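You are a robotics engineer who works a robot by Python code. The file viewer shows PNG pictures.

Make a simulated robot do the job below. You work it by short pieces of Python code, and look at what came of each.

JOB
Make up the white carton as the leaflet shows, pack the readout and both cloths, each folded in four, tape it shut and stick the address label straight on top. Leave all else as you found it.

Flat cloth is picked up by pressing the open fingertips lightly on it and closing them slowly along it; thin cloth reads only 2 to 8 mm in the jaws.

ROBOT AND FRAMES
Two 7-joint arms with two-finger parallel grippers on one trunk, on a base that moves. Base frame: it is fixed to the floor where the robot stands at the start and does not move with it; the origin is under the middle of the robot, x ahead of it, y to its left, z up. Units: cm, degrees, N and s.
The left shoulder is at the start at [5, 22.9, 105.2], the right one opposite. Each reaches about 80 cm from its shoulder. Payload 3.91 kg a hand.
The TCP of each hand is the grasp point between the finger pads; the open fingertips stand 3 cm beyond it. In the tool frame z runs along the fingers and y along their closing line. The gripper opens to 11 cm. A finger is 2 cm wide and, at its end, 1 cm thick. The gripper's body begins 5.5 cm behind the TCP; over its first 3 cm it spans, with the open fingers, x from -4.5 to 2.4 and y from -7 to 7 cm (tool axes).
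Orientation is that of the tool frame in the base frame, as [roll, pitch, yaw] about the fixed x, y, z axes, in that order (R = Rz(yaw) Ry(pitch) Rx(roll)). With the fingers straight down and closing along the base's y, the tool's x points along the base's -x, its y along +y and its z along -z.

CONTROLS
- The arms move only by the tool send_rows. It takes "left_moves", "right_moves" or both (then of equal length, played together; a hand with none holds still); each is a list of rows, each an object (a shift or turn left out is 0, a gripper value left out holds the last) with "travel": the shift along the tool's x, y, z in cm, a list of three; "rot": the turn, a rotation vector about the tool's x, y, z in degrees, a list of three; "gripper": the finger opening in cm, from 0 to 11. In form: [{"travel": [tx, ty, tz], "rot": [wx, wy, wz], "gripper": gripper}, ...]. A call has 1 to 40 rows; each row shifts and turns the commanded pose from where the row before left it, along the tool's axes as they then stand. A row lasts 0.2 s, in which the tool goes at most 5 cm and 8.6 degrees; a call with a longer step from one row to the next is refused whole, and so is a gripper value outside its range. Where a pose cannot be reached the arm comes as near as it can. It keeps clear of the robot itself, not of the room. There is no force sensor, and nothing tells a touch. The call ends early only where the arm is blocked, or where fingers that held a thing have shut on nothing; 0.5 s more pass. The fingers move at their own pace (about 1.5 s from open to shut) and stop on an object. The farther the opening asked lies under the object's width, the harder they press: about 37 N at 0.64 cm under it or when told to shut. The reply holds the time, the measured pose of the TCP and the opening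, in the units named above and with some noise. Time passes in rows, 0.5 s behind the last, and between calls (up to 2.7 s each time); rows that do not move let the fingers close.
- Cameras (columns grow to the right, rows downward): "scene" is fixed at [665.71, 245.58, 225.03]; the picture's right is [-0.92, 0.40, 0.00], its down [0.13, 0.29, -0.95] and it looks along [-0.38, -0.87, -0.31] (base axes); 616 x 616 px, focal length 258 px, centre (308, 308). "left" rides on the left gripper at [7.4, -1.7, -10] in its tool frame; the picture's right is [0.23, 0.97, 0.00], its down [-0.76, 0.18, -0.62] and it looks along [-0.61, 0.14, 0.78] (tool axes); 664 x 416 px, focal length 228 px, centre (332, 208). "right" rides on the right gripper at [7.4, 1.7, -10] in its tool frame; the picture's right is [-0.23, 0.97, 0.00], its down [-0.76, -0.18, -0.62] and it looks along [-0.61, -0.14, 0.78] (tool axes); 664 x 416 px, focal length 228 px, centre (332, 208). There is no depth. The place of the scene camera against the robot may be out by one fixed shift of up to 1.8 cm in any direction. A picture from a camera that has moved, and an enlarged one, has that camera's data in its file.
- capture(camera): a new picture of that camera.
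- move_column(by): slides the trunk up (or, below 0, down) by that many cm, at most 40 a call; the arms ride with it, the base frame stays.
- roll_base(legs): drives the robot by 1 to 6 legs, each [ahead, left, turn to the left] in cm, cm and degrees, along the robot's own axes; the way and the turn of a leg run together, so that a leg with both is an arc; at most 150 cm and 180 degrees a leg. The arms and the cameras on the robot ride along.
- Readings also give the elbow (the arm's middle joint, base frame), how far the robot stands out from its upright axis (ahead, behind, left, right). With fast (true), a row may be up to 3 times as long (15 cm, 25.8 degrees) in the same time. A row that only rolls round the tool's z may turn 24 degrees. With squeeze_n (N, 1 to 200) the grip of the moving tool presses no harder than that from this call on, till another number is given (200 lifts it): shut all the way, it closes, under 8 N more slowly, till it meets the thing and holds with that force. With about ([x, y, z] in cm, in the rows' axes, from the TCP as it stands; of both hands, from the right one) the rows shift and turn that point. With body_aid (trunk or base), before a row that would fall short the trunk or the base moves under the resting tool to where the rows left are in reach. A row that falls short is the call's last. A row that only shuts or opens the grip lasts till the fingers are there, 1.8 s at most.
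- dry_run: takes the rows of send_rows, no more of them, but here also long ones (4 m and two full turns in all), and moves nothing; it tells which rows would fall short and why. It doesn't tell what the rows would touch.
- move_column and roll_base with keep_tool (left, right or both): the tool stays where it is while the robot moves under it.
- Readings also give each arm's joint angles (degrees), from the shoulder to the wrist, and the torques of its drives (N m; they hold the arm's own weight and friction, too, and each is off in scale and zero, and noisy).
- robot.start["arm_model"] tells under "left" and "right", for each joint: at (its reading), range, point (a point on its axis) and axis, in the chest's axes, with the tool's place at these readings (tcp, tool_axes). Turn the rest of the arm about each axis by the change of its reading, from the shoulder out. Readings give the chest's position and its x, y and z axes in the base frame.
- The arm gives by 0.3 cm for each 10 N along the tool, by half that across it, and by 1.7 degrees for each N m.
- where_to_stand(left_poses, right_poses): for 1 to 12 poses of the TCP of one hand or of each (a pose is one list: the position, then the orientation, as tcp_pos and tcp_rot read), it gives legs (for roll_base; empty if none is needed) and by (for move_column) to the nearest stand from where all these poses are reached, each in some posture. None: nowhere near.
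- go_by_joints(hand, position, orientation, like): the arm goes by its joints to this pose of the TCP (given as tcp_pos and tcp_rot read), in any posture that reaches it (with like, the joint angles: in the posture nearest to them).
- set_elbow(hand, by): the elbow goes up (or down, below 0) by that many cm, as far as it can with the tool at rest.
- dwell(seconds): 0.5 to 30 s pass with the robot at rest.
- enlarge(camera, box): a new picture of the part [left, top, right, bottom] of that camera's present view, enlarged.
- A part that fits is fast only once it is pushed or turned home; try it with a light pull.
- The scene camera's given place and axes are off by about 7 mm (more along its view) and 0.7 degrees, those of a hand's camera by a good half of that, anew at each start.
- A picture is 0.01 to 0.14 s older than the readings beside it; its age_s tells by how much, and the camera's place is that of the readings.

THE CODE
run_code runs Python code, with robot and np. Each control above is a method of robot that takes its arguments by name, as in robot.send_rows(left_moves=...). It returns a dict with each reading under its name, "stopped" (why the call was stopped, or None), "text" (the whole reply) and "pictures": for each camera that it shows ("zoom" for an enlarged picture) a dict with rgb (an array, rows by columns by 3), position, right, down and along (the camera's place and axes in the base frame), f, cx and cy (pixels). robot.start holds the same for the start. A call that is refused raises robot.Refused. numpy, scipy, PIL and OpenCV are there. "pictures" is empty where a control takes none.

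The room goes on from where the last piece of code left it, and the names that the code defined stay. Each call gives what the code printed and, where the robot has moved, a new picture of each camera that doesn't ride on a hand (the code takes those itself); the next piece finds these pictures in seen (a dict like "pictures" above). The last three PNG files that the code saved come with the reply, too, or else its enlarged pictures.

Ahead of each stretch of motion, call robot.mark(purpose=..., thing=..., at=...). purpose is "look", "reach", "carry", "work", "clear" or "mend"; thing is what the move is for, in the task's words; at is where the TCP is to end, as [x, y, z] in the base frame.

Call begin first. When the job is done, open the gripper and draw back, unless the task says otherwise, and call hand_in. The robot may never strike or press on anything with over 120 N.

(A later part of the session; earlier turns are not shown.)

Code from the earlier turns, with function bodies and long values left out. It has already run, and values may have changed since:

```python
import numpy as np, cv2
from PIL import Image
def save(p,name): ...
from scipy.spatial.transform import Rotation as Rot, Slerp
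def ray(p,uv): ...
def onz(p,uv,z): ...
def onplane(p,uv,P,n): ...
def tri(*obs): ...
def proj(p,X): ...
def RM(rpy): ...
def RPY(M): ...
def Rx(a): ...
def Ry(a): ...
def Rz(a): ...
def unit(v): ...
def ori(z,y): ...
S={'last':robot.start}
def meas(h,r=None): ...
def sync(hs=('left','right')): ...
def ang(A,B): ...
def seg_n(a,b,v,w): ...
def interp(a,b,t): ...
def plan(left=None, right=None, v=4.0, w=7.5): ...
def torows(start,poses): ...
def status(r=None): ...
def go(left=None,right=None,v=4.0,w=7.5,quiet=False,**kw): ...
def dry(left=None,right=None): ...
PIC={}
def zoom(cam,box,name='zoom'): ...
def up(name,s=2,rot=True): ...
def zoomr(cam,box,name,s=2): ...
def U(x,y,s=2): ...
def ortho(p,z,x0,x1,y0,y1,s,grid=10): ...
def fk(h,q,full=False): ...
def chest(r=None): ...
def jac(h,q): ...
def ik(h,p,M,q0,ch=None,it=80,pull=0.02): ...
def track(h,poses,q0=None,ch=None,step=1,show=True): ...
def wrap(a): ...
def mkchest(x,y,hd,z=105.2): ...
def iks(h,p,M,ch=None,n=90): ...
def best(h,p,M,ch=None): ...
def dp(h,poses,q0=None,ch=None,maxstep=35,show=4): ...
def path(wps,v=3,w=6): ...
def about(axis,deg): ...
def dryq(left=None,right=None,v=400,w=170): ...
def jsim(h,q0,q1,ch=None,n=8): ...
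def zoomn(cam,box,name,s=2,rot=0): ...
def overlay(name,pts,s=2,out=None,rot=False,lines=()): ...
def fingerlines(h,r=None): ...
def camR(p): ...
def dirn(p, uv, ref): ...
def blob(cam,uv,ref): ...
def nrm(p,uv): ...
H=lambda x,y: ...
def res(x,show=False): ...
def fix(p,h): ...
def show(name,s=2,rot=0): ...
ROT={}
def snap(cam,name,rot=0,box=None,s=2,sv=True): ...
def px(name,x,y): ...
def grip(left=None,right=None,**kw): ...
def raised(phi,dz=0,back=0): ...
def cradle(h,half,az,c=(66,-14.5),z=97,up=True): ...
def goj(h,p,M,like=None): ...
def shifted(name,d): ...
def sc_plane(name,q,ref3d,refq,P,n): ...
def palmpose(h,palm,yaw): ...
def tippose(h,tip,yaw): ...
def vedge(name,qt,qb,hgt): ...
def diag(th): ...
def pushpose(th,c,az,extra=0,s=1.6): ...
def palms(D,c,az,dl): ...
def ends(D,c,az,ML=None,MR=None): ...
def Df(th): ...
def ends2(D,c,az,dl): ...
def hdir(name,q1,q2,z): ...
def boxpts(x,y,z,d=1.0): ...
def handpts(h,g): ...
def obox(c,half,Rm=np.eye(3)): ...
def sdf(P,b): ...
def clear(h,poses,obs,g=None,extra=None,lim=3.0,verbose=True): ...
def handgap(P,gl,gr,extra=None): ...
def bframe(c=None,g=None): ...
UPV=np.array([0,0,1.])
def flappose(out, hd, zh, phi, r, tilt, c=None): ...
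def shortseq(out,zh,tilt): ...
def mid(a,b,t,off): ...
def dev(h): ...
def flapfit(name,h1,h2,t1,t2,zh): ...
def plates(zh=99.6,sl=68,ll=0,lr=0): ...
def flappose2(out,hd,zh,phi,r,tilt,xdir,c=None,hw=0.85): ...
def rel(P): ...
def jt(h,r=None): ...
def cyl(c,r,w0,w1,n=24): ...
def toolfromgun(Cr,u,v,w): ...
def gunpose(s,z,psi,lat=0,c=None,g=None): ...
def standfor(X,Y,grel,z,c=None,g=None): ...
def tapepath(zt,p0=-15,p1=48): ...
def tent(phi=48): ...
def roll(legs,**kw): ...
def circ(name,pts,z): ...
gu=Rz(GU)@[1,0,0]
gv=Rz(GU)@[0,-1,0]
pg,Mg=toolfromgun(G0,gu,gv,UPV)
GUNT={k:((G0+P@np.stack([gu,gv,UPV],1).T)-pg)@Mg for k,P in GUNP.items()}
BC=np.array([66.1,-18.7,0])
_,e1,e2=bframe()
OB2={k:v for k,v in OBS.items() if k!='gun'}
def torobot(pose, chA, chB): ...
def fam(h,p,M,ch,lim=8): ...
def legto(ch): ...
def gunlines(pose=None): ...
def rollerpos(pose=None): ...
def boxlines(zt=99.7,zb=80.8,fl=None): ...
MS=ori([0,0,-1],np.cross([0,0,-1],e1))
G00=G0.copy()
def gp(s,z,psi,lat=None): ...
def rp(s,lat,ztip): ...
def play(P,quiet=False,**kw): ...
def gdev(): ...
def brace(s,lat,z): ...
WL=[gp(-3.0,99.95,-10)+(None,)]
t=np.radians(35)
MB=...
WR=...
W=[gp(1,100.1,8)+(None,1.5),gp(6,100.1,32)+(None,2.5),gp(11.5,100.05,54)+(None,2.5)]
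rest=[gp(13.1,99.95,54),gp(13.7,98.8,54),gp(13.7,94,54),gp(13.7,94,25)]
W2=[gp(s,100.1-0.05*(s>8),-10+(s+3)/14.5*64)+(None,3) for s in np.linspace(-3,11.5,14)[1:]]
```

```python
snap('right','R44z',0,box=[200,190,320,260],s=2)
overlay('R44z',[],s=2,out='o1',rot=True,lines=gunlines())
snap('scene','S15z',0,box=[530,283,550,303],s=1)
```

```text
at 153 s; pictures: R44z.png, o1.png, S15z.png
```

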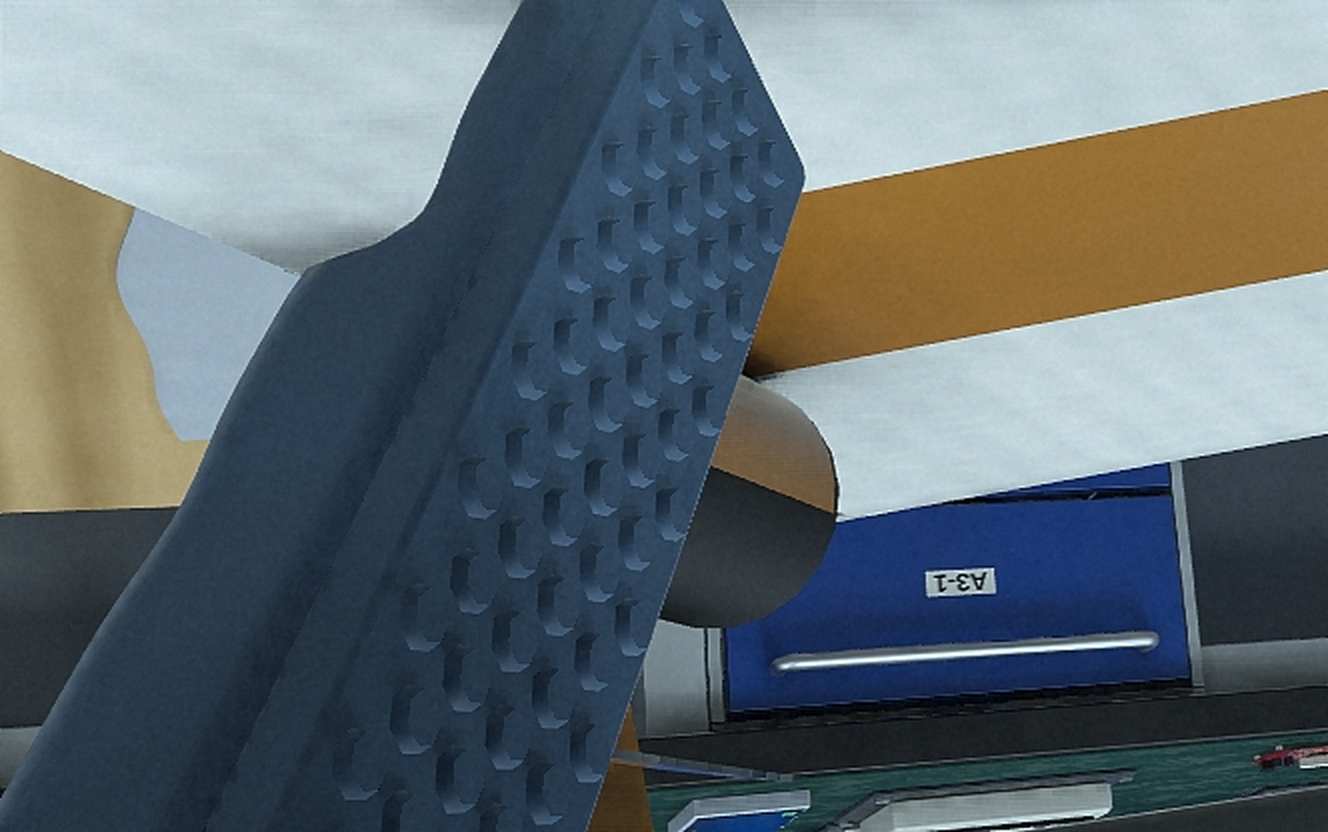

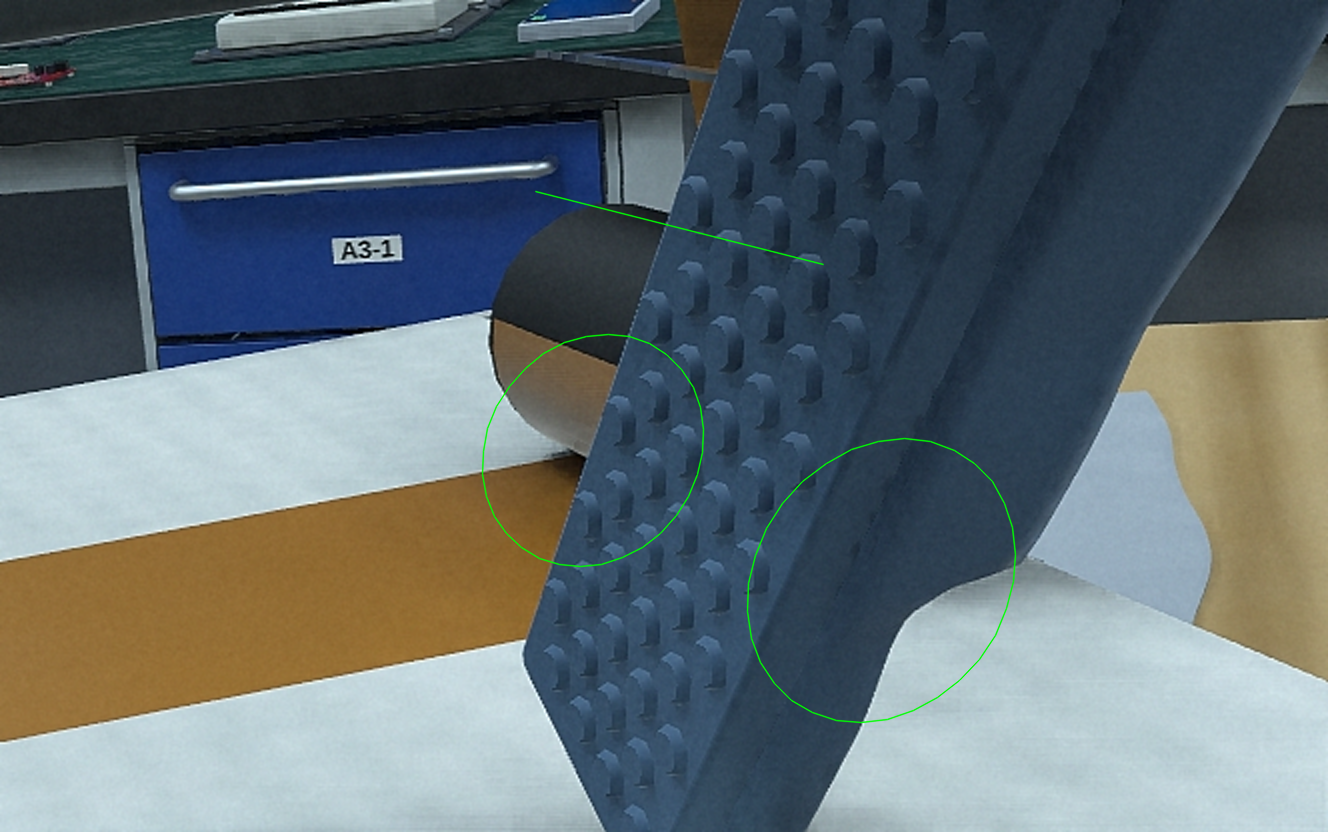

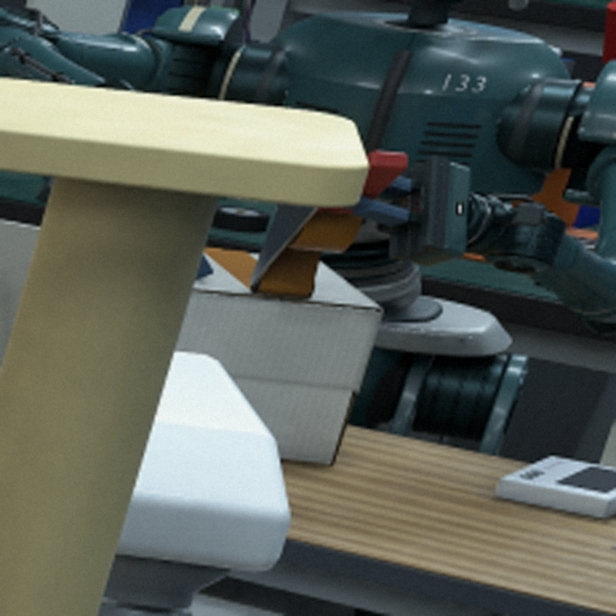

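```python
ROT['R44z']=(0,2)
for q in [(0,150),(300,272),(838,520),(1328,434),(805,192),(1328,90),(760,377),(1328,270)]: print(q,rel(onz(*px('R44z',*q),100.15)))
p_,uv=px('R44z',1328-603,832-330);o,d=ray(p_,uv)
for lat in(2.4,2.8,3.2):
    t_=(lat-(o-BC)@e2)/(d@e2);print(rel(o+t_*d))
p_,uv=px('R44z',1328-533,832-55);o,d=ray(p_,uv)
t_=(2.8-(o-BC)@e2)/(d@e2);print('blade',rel(o+t_*d))
```

```text
(0, 150) [ 12.75  -5.63 100.15]
(300, 272) [ 12.76  -2.26 100.15]
(838, 520) [ 13.5    9.94 100.15]
(1328, 434) [  6.89   9.43 100.15]
(805, 192) [  8.44  -2.04 100.15]
(1328, 90) [  4.05  -2.25 100.15]
(760, 377) [ 11.22   2.95 100.15]
(1328, 270) [  5.21   2.52 100.15]
[ 11.37   2.4  101.5 ]
[ 11.57   2.8  101.4 ]
[ 11.76   3.2  101.31]
blade [ 10.94   2.8  104.17]
at 153 s; pictures: none, as the robot has not moved
```

```python
W=[gp(11.5,99.55,54)+(None,1),gp(12.4,99.5,54)+(None,1),gp(13.2,99.3,54)+(None,1),gp(13.65,98.7,54)+(None,1),gp(13.7,96.0,54)+(None,1)]
robot.mark(purpose='work',thing='tape, down the far end wall',at=[float(x) for x in gp(13.7,92.2,54)[0]])
go(left=W,right=[(brace(3,-7.3,99.45),MB,None)]);gdev()
snap('right','R45',180);snap('scene','S16z',0,box=[530,283,555,308],s=1)
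```

```text
left [ 87.45  -0.54 111.71] [ 73.  -28.9  69.6] open 2.6 | off cmd [0.05 0.18 0.48] 2.9 | q [60.8, 7.1, -20.9, 46.8, -62.5, 33.4, -26.2] elbow [42.22, 4.59, 101.1]
right [ 73.09 -23.03 103.1 ] [-178.9   35.2  -51.4] open 7.94 | off cmd [-0.12 -0.11  0.62] 0.9 | q [102.2, 26.1, -105.6, 62.7, 139.2, -78.8, -82.2] elbow [59.3, -53.71, 120.1]
t 155.2 base [17.49, -29.42, 16.4] chest [17.67, -29.48, 114.55] stopped None
roller [13.11  0.18 97.21] dev [-0.59 -0.02  1.21] rot about e1,e2,z [-0.5   2.85  0.03] torq [9.49, -0.55, 1.13, 3.28, -1.6, 0.65, -0.87]
at 155 s; pictures: scene, R45.png, S16z.png
```

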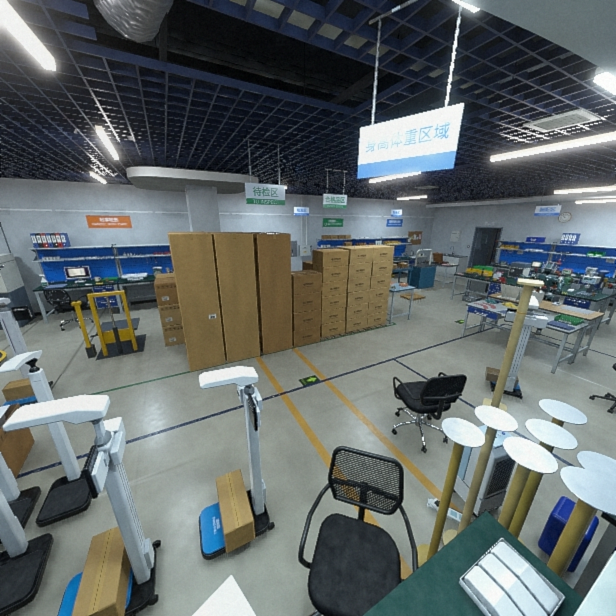

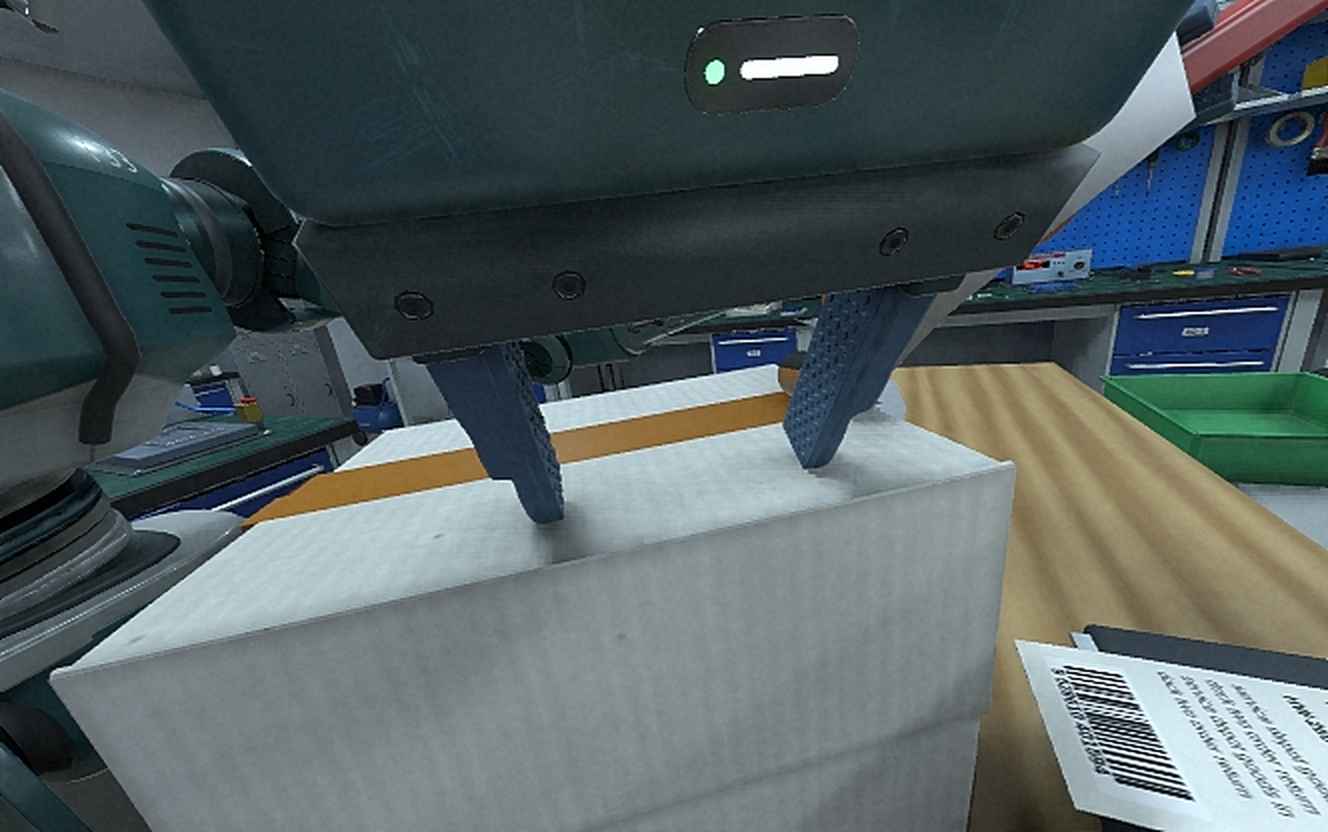

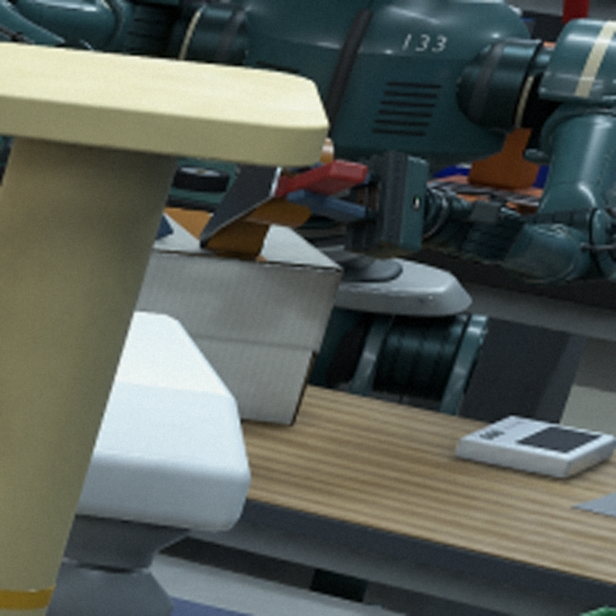

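```python
robot.mark(purpose='mend',thing='tape gun, easing the roller to the far edge',at=[float(x) for x in gp(13.2,99.5,54)[0]])
go(left=[gp(13.0,98.2,54)+(None,1.2),gp(13.2,99.5,54)+(None,1)]);gdev()
snap('left','L39',0,sv=False)
snap('right','R46z',0,box=[200,190,320,260],s=2)
overlay('R46z',[],s=2,out='o1',rot=True,lines=gunlines())
a=PIC['L38']['rgb'][:300,250:450].astype(np.uint8);b=PIC['L39']['rgb'][:300,250:450].astype(np.uint8)
Image.fromarray(np.hstack([a,b])).resize((1200,900),Image.BICUBIC).save('cmp.png')
snap('scene','S17z',0,box=[530,283,555,308],s=1)
```

```text
left [ 87.    -0.92 114.87] [ 72.1 -30.8  70.4] open 2.2 | off cmd [-0.01  0.11  0.14] 0.9 | q [62.3, 9.0, -24.0, 51.2, -64.6, 30.7, -21.1] elbow [42.1, 5.6, 101.89]
right [ 73.09 -23.03 103.1 ] [-178.9   35.2  -51.4] open 7.94 | off cmd [-0.12 -0.11  0.62] 0.9 | q [102.2, 26.1, -105.6, 62.8, 139.2, -78.8, -82.2] elbow [59.3, -53.71, 120.1]
t 156.3 base [17.49, -29.42, 16.4] chest [17.7, -29.48, 114.56] stopped None
roller [13.05  0.16 99.85] dev [-0.15 -0.04  0.35] rot about e1,e2,z [-0.16  0.82  0.38] torq [11.44, -0.35, 2.67, 3.94, -0.18, 0.24, -0.13]
at 156 s; pictures: scene, o1.png, cmp.png, S17z.png
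```

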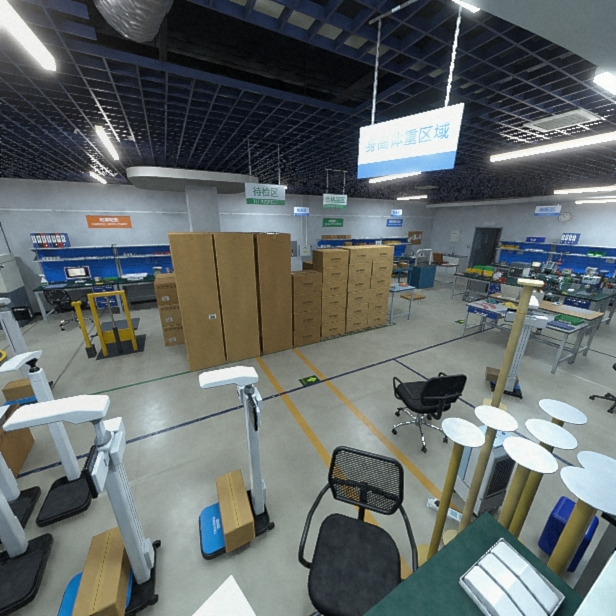

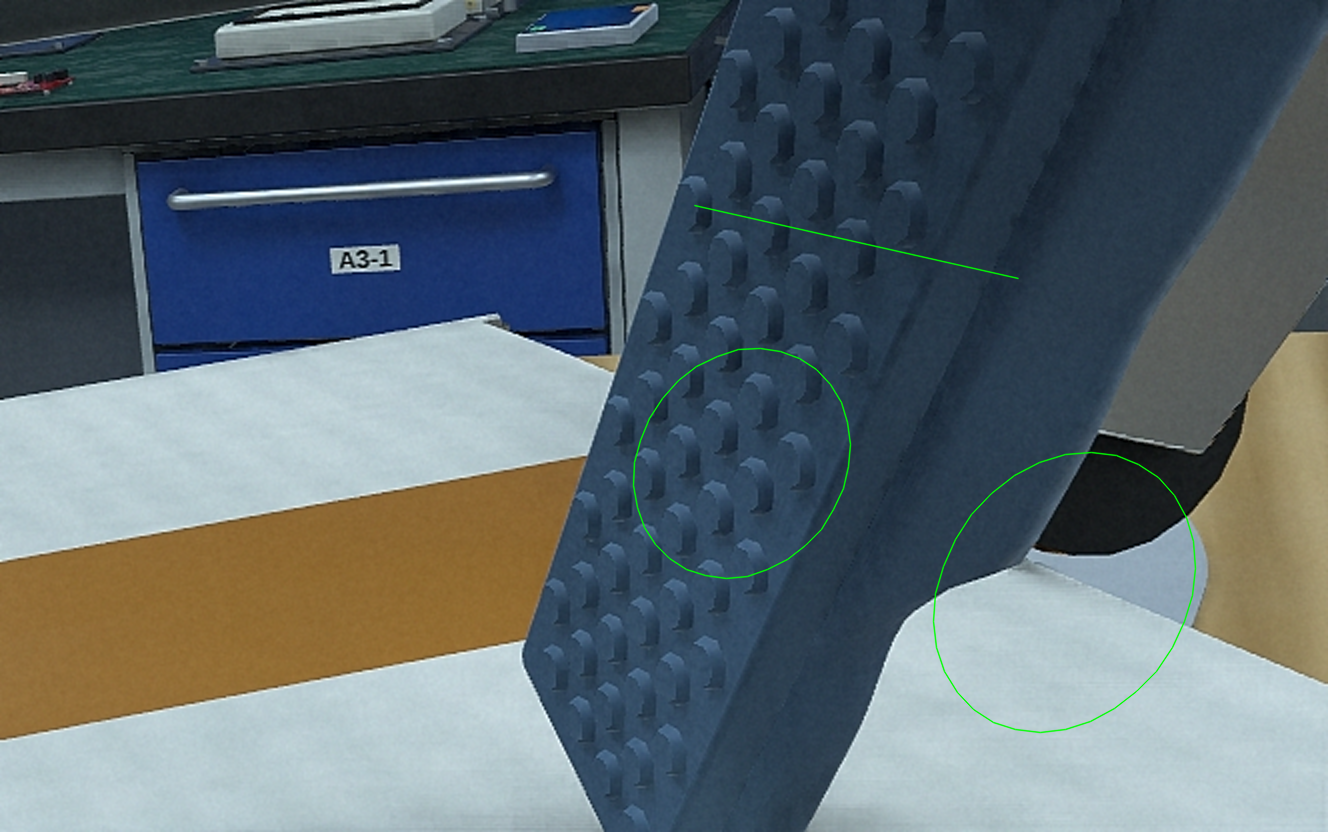

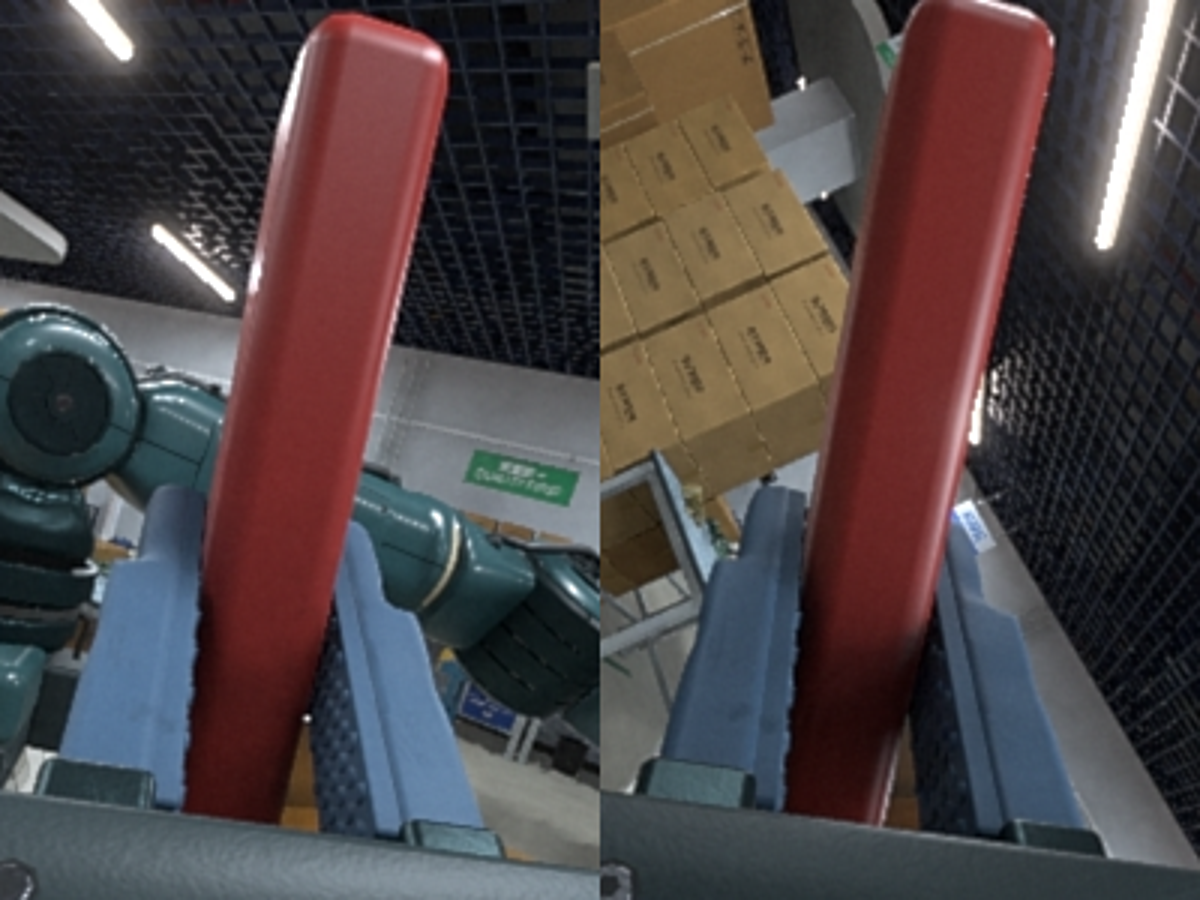

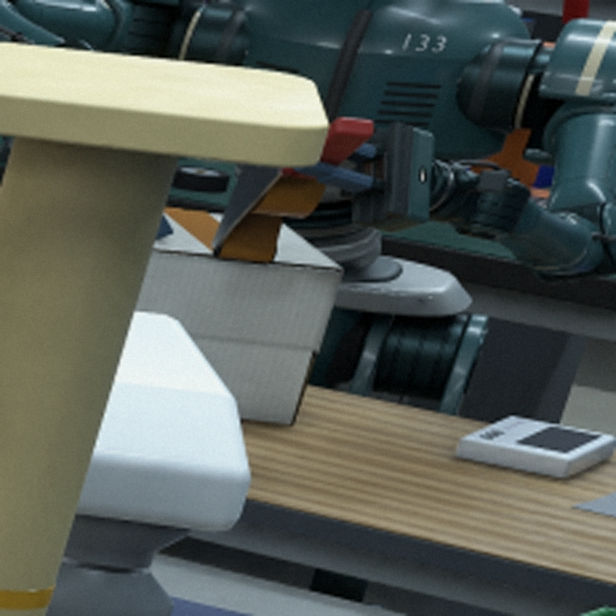

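```python
GRIP=[20.0,4.0,0.85];G0=G00-0.8*gv+0.4*gu
gdev()
robot.mark(purpose='work',thing='tape, down the far end wall',at=[float(x) for x in gp(14.0,92.2,54)[0]])
go(left=[gp(14.1,99.4,54)+(None,1),gp(14.3,98.7,54)+(None,1),gp(14.15,97.5,54)+(None,1.3)]);gdev()
snap('right','R47z',0,box=[160,170,280,240],s=2)
overlay('R47z',[],s=2,out='o1',rot=True,lines=gunlines())
snap('scene','S18z',0,box=[530,283,555,308],s=1)
```

```text
roller [ 13.38   0.16 100.08] dev [-0.14 -0.04  0.35] rot about e1,e2,z [-0.16  0.82  0.38] torq [11.44, -0.35, 2.67, 3.94, -0.18, 0.24, -0.13]
left [ 87.62  -0.17 113.13] [ 71.9 -31.3  70.6] open 2.18 | off cmd [0.12 0.48 0.64] 0.6 | q [62.4, 7.3, -20.9, 46.1, -62.5, 33.9, -28.0] elbow [42.49, 4.81, 101.9]
right [ 73.07 -23.04 103.1 ] [-179.    35.2  -51.3] open 7.9 | off cmd [-0.14 -0.12  0.62] 0.9 | q [102.2, 26.2, -105.6, 62.9, 139.2, -78.9, -82.2] elbow [59.31, -53.8, 120.12]
t 157.5 base [17.49, -29.42, 16.4] chest [17.7, -29.45, 114.56] stopped None
roller [14.46  0.38 98.21] dev [0.31 0.18 0.71] rot about e1,e2,z [-0.04  0.31  0.48] torq [8.09, -3.81, -0.55, 3.55, -0.55, 1.9, 0.12]
at 157 s; pictures: scene, R47z.png, o1.png, S18z.png
```

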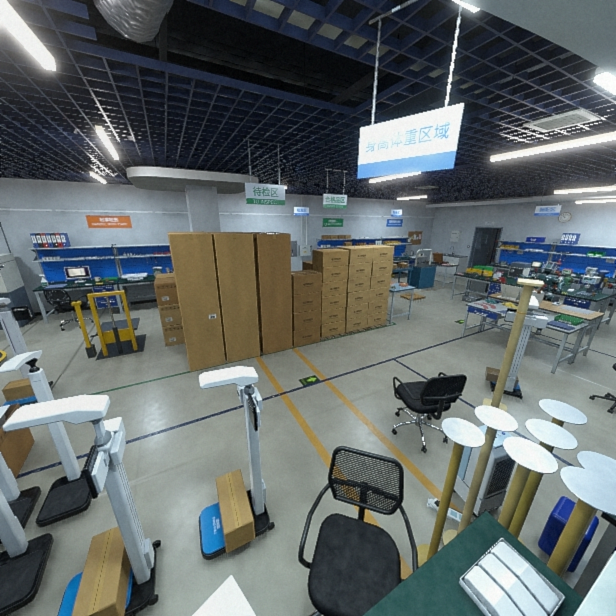

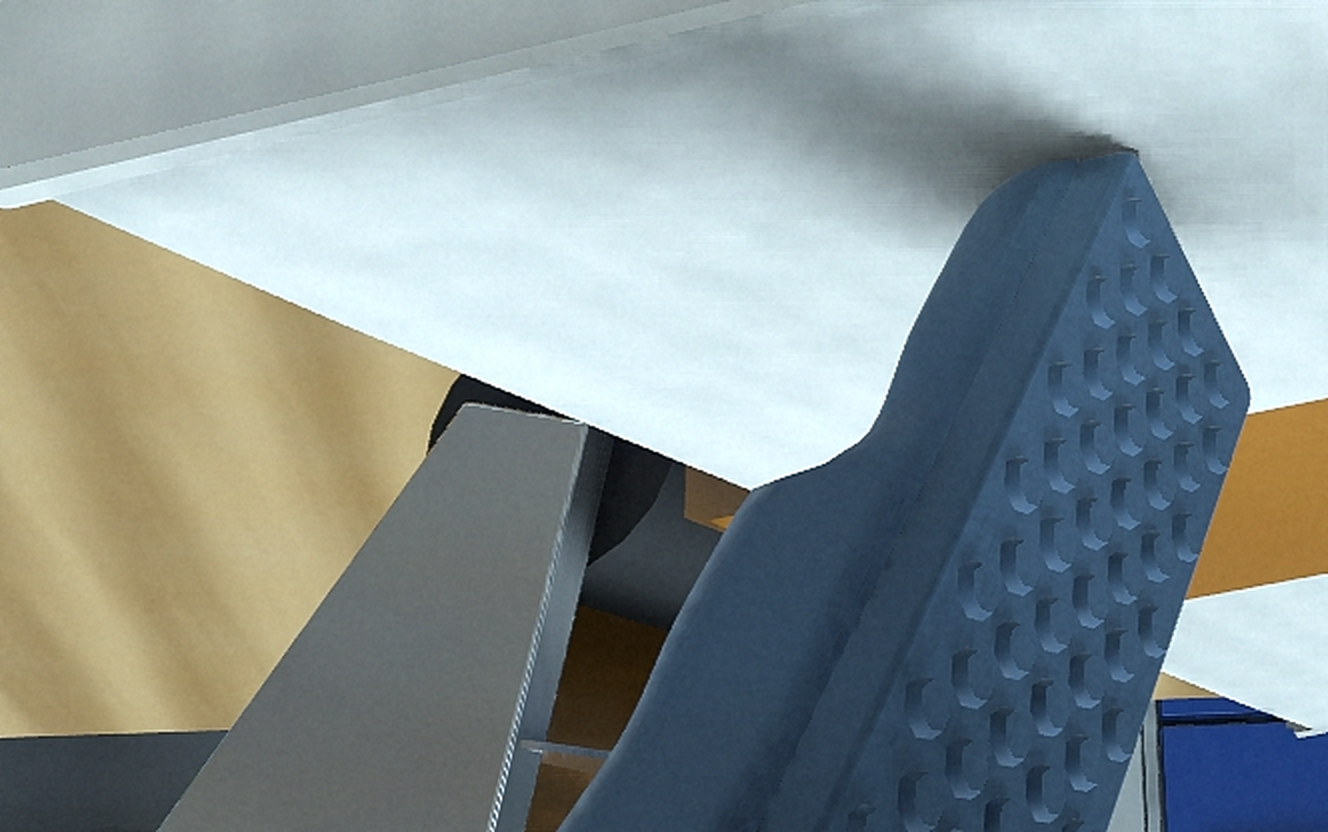

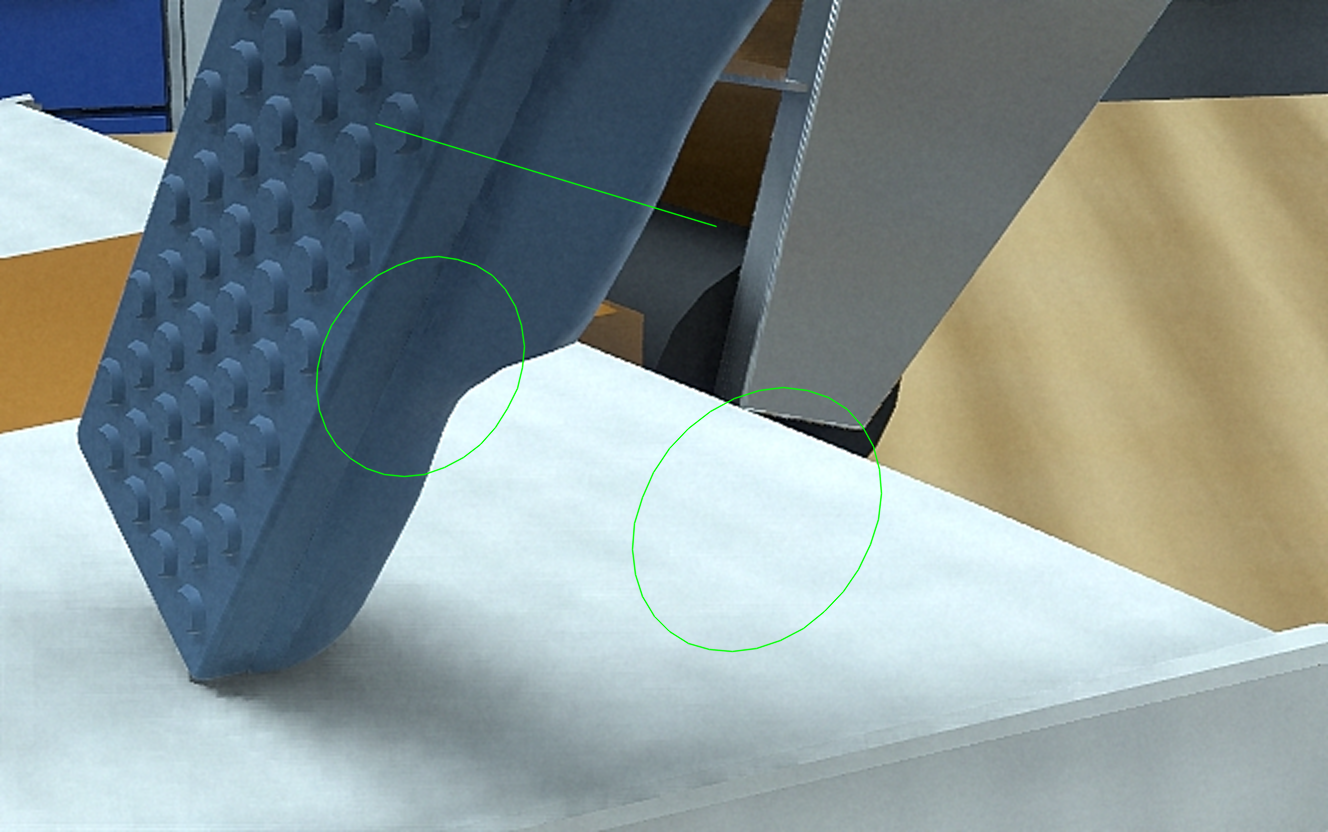

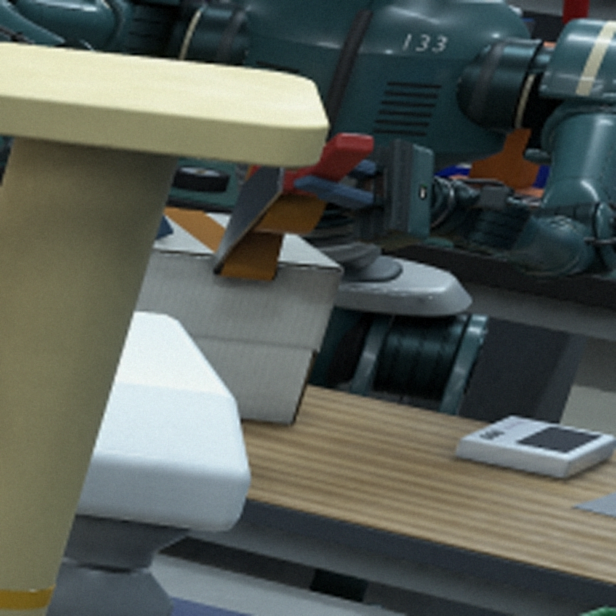

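```python
def jac(h,q,pt_tool):
    c0,C=chest();J=np.zeros((3,7));Jr=np.zeros((3,7))
    P0,M0_=fk(h,np.array(q,float))[:2]
    for i in range(7):
        d=np.zeros(7);d[i]=0.01
        P1,M1=fk(h,np.array(q,float)+d)[:2]
        J[:,i]=C@((P1+M1@pt_tool)-(P0+M0_@pt_tool))/np.radians(0.01)/100
        Jr[:,i]=C@Rot.from_matrix(M1@M0_.T).as_rotvec()/np.radians(0.01)
    return J,Jr
rt=(G0-pg)@Mg
data={'R44':([60.0,11.2,-26.6,58.6,-67.3,27.5,-15.4],[12.9,0.23,4.05,4.98,0.22,-0.48,0.13]),
'R45':([60.8,7.1,-20.9,46.8,-62.5,33.4,-26.2],[9.49,-0.55,1.13,3.28,-1.6,0.65,-0.87]),
'R46':([62.3,9.0,-24.0,51.2,-64.6,30.7,-21.1],[11.44,-0.35,2.67,3.94,-0.18,0.24,-0.13]),
'R47':([62.4,7.3,-20.9,46.1,-62.5,33.9,-28.0],[8.09,-3.81,-0.55,3.55,-0.55,1.9,0.12])}
for k,(q,tq) in data.items():
    J,_=jac('left',q,rt);dt=np.array(tq)-data['R44'][1];w=np.array([.3,.3,.4,.5,1,1,1])
    F=np.linalg.lstsq(-J.T*w[:,None],dt*w,rcond=None)[0];print(k,np.round([F@e1,F@e2,F[2]],1),np.round(dt+J.T@F,2))
```

```text
R44 [0. 0. 0.] [0. 0. 0. 0. 0. 0. 0.]
R45 [ 2.7 -0.3  8.6] [ 1.9  -0.76 -0.38  0.54 -0.47  0.32 -0.2 ]
R46 [ 2.2 -0.5  3.5] [ 0.85 -0.33 -0.13 -0.32  0.    0.12 -0.09]
R47 [10.9  0.2  9. ] [ 2.05 -0.6  -0.69  0.18 -0.21  0.35 -0.33]
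at 157 s; pictures: none, as the robot has not moved
```

```python
def force():
    q=S['last']['left_joint angles'];tq=S['last']['left_joint torques']
    J,_=jac('left',q,rt);dt=np.array(tq)-data['R44'][1];w=np.array([.15,.3,.4,.5,1,1,1])
    F=np.linalg.lstsq(-J.T*w[:,None],dt*w,rcond=None)[0];print('force',np.round([F@e1,F@e2,F[2]],1))
go(left=[gp(14.5,96.0,54)+(None,0.8)]);gdev();force()
snap('right','R48z',0,box=[160,170,280,240],s=2,sv=False)
overlay('R48z',[],s=2,out='o1',rot=True,lines=gunlines())
snap('scene','S19z',0,box=[530,283,555,308],s=1)
```

```text
left [ 88.07   0.24 112.36] [ 72.5 -29.8  70.6] open 2.22 | off cmd [0.29 0.67 1.37] 2.1 | q [62.9, 6.6, -20.1, 43.3, -61.5, 34.4, -29.1] elbow [42.7, 4.5, 102.2]
right [ 73.06 -23.03 103.1 ] [-178.9   35.2  -51.3] open 7.92 | off cmd [-0.15 -0.11  0.62] 0.9 | q [102.2, 26.2, -105.6, 62.9, 139.2, -78.8, -82.2] elbow [59.31, -53.8, 120.12]
t 158.1 base [17.5, -29.41, 16.4] chest [17.68, -29.44, 114.57] stopped None
roller [14.68  0.25 97.83] dev [0.18 0.05 1.83] rot about e1,e2,z [-0.41  1.85  0.78] torq [1.73, -4.83, -3.19, 2.1, -2.3, 3.41, -0.58]
force [17.5 -1.3 19.4]
at 158 s; pictures: scene, o1.png, S19z.png
```

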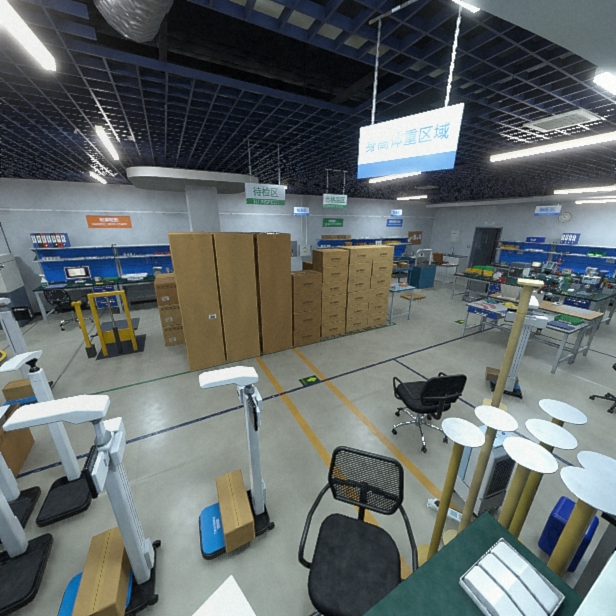

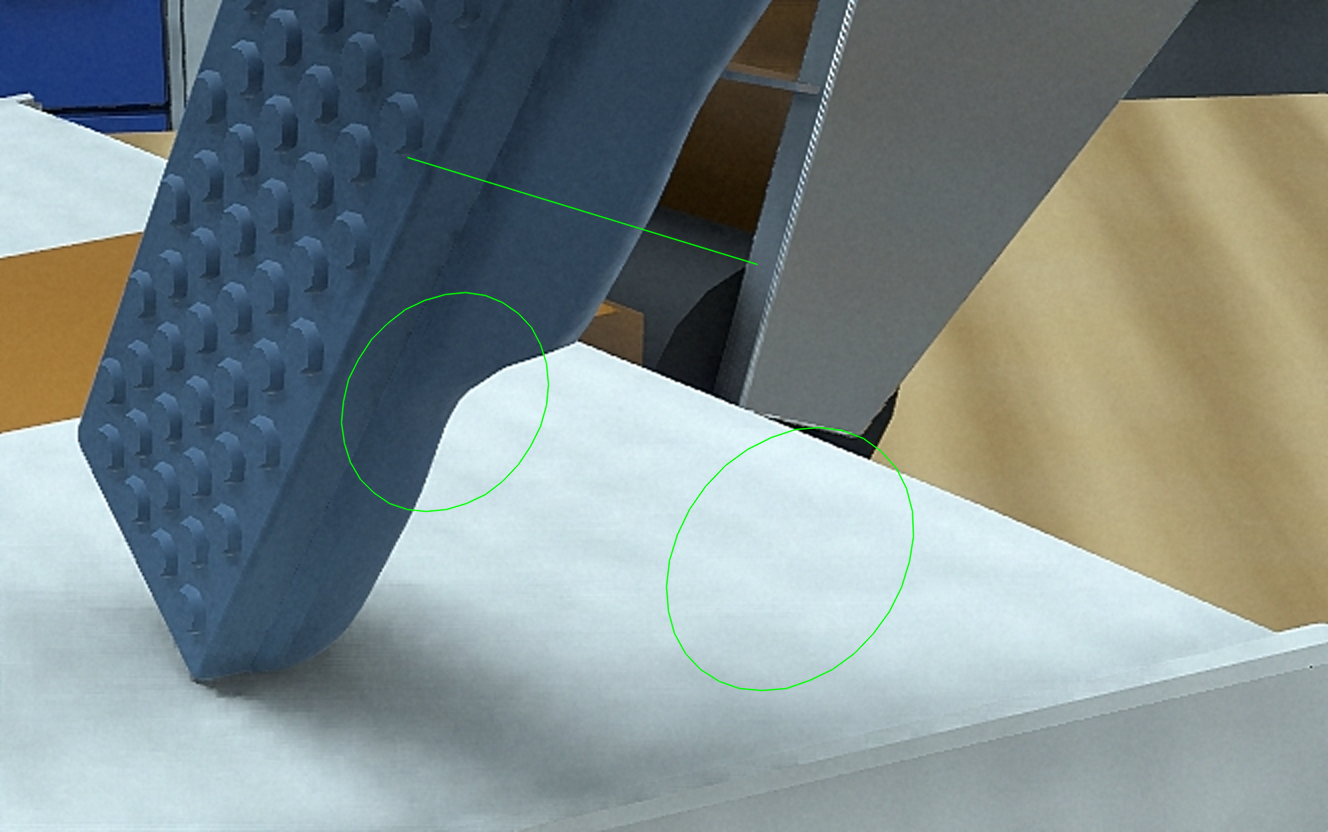

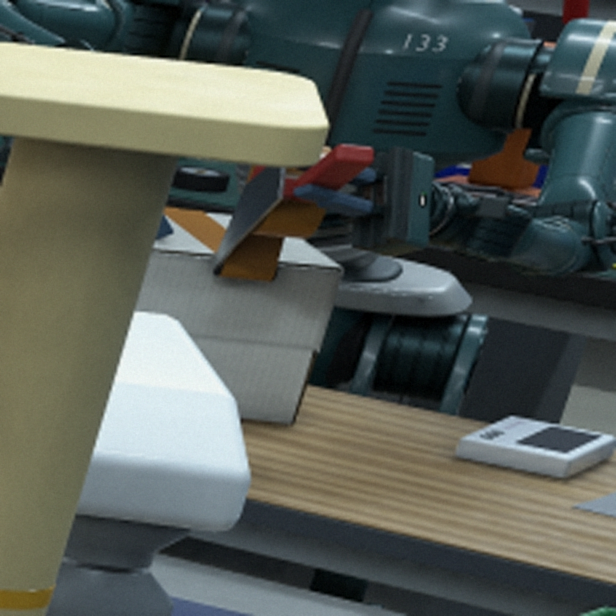

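```python
robot.mark(purpose='mend',thing='tape gun, easing the jammed roller',at=[float(x) for x in gp(15.4,97.3,54)[0]])
go(left=[gp(15.4,97.3,54)+(None,0.9)]);gdev();force()
snap('right','R49z',0,box=[160,170,280,240],s=2,sv=False)
overlay('R49z',[],s=2,out='o1',rot=True,lines=gunlines())
snap('scene','S20z',0,box=[530,283,555,308],s=1)
```

```text
left [ 88.36   0.11 112.24] [ 71.3 -32.1  70.7] open 2.18 | off cmd [-0.13 -0.01 -0.05] 0.7 | q [64.1, 5.4, -18.1, 39.7, -60.4, 37.2, -34.6] elbow [43.18, 4.0, 102.7]
right [ 73.06 -23.03 103.1 ] [-179.    35.3  -51.3] open 7.92 | off cmd [-0.15 -0.11  0.62] 0.9 | q [102.2, 26.1, -105.6, 62.7, 139.3, -79.0, -82.3] elbow [59.29, -53.7, 119.99]
t 159.0 base [17.47, -29.43, 16.4] chest [17.7, -29.48, 114.52] stopped None
roller [15.46  0.19 97.1 ] dev [ 0.06 -0.01 -0.2 ] rot about e1,e2,z [-0.04 -0.64  0.26] torq [14.58, -1.16, 3.17, 6.23, 1.29, -0.08, 0.38]
force [ 2.7  1.2 -2.2]
at 159 s; pictures: scene, o1.png, S20z.png
```

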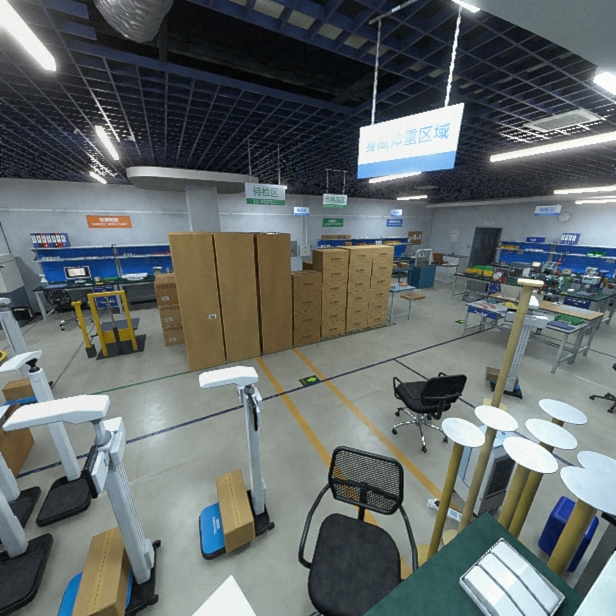

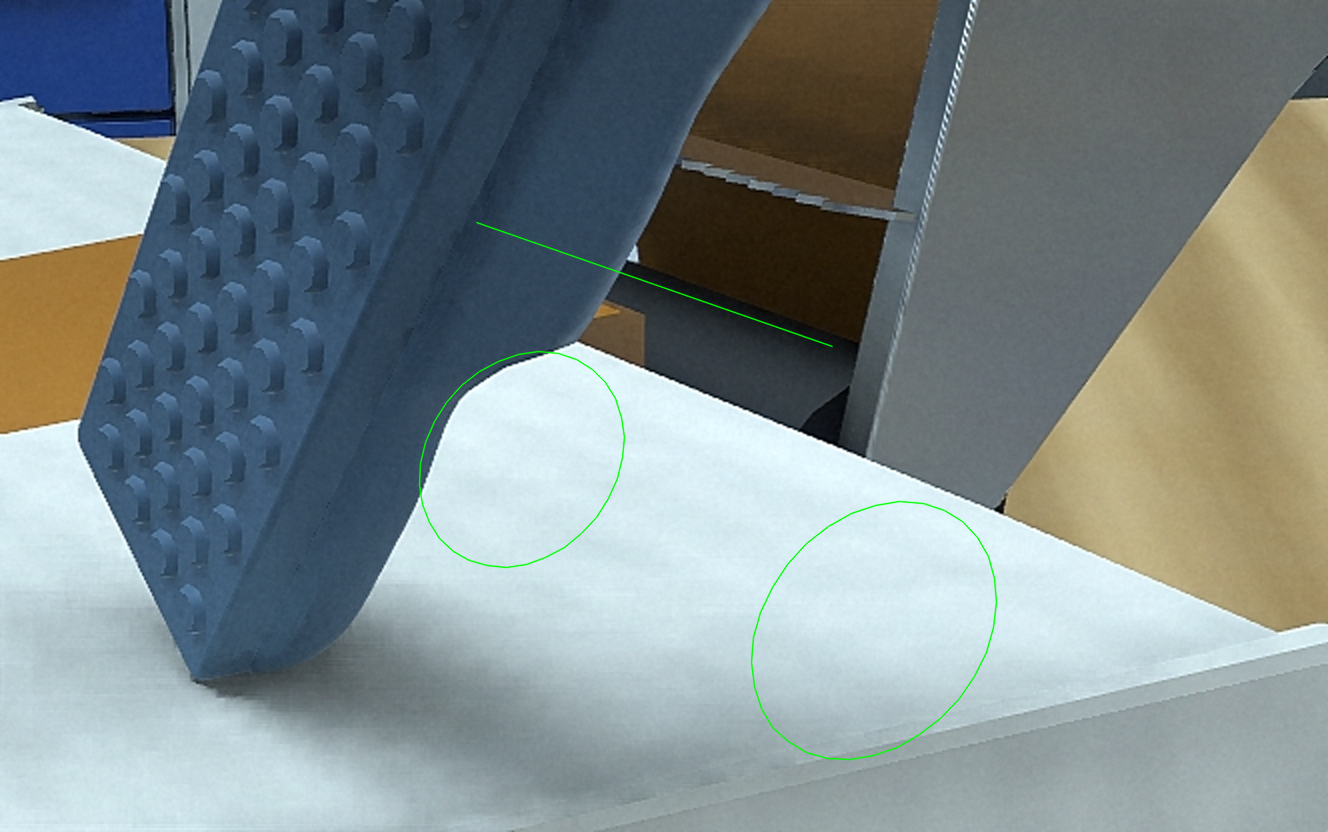

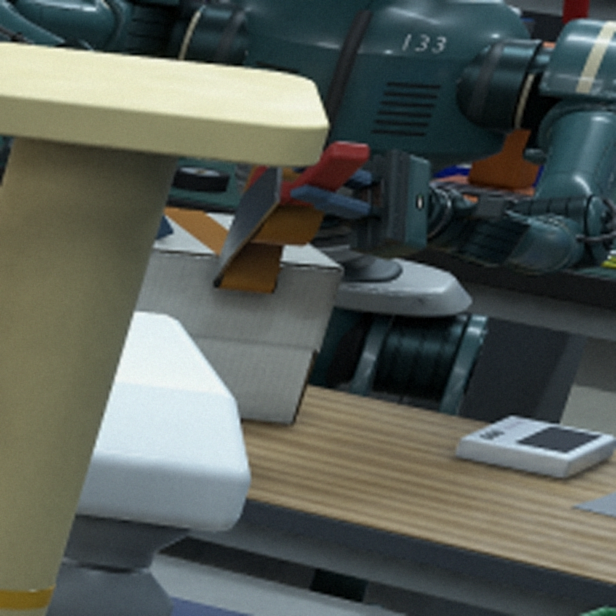

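```python
ROT['R49z']=(180,2)
for q in [(644,316),(644,365),(598,317),(618,311),(610,300),(680,160),(910,214)]:
    print(q,[rel(onplane(*px('R49z',*q),BC+lat*e2,e2)) for lat in(-2.0,0.4)])
snap('right','R49y',180,box=[205,190,240,215],s=2)
```

```text
(644, 316) [array([ 13.39,  -2.  , 100.22]), array([15.11,  0.4 , 99.35])]
(644, 365) [array([13.41, -2.  , 99.79]), array([15.13,  0.4 , 98.86])]
(598, 317) [array([ 12.97,  -2.  , 100.28]), array([14.64,  0.4 , 99.41])]
(618, 311) [array([ 13.15,  -2.  , 100.3 ]), array([14.84,  0.4 , 99.44])]
(610, 300) [array([ 13.08,  -2.  , 100.41]), array([14.76,  0.4 , 99.56])]
(680, 160) [array([ 13.68,  -2.  , 101.51]), array([ 15.44,   0.4 , 100.8 ])]
(910, 214) [array([ 15.84,  -2.  , 100.72]), array([17.88,  0.4 , 99.91])]
at 159 s; pictures: R49y.png
```

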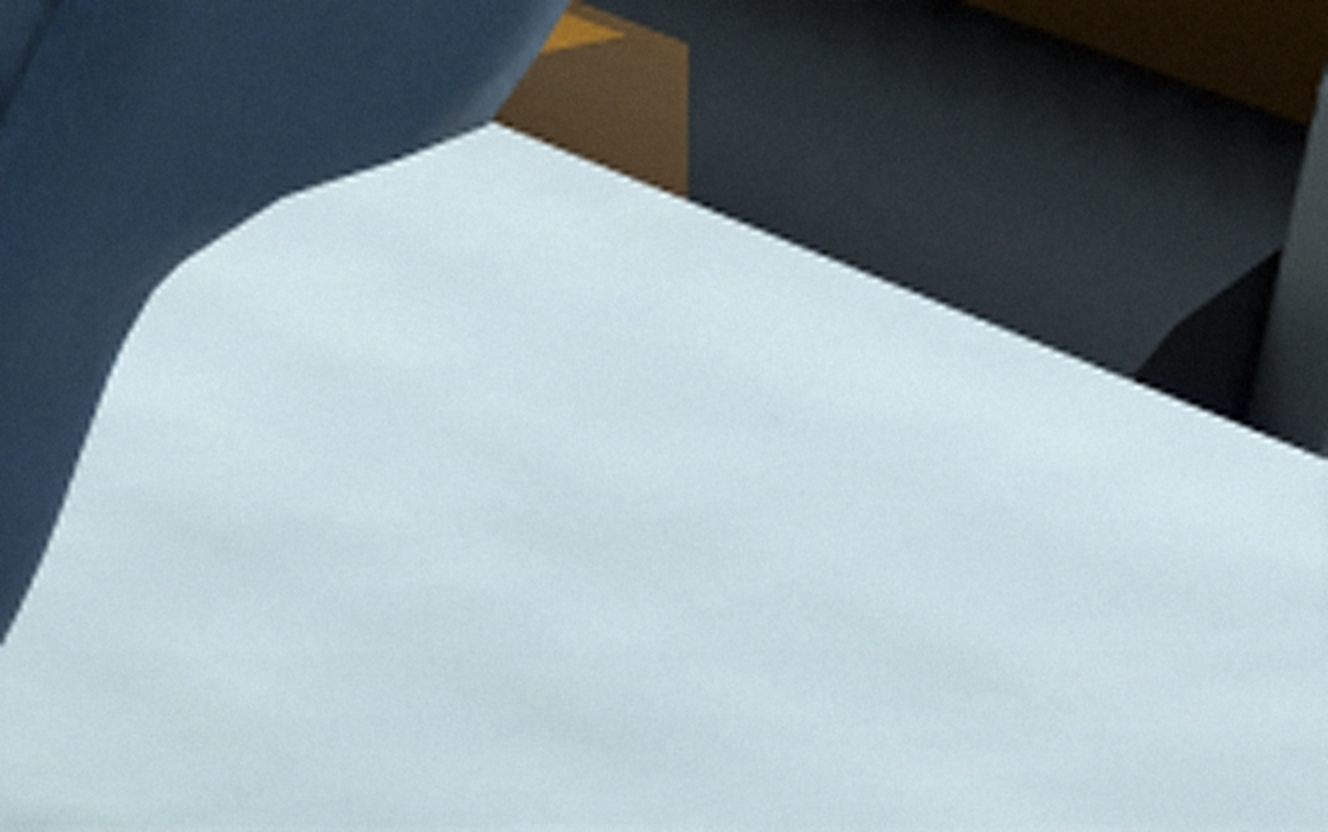

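```python
data['R44']=(S['last']['left_joint angles'],S['last']['left_joint torques'])
robot.mark(purpose='work',thing='tape, down the far end wall',at=[float(x) for x in gp(14.1,92.2,54)[0]])
go(left=[gp(14.1,97.1,54)+(None,0.7),gp(14.1,96.0,54)+(None,0.6)]);gdev();force()
snap('right','R50z',0,box=[160,170,280,240],s=2,sv=False)
overlay('R50z',[],s=2,out='o1',rot=True,lines=gunlines())
snap('scene','S21z',0,box=[530,283,555,308],s=1)
```

```text
left [ 87.37  -0.55 111.17] [ 70.9 -32.6  71. ] open 2.18 | off cmd [-0.09  0.13  0.18] 1.3 | q [60.3, 6.2, -18.9, 45.4, -60.9, 35.5, -33.8] elbow [42.19, 4.19, 100.89]
right [ 73.09 -23.03 103.1 ] [-179.    35.3  -51.2] open 7.9 | off cmd [-0.12 -0.11  0.62] 0.9 | q [102.2, 26.1, -105.5, 62.8, 139.3, -79.0, -82.4] elbow [59.28, -53.7, 120.09]
t 160.0 base [17.49, -29.42, 16.4] chest [17.75, -29.46, 114.54] stopped None
roller [14.44  0.26 95.88] dev [ 0.34  0.06 -0.12] rot about e1,e2,z [-0.05 -1.24  0.35] torq [13.02, -1.77, 2.83, 5.76, 1.44, 0.51, 0.58]
force [ 3.  -1.1  1. ]
at 160 s; pictures: scene, o1.png, S21z.png
```

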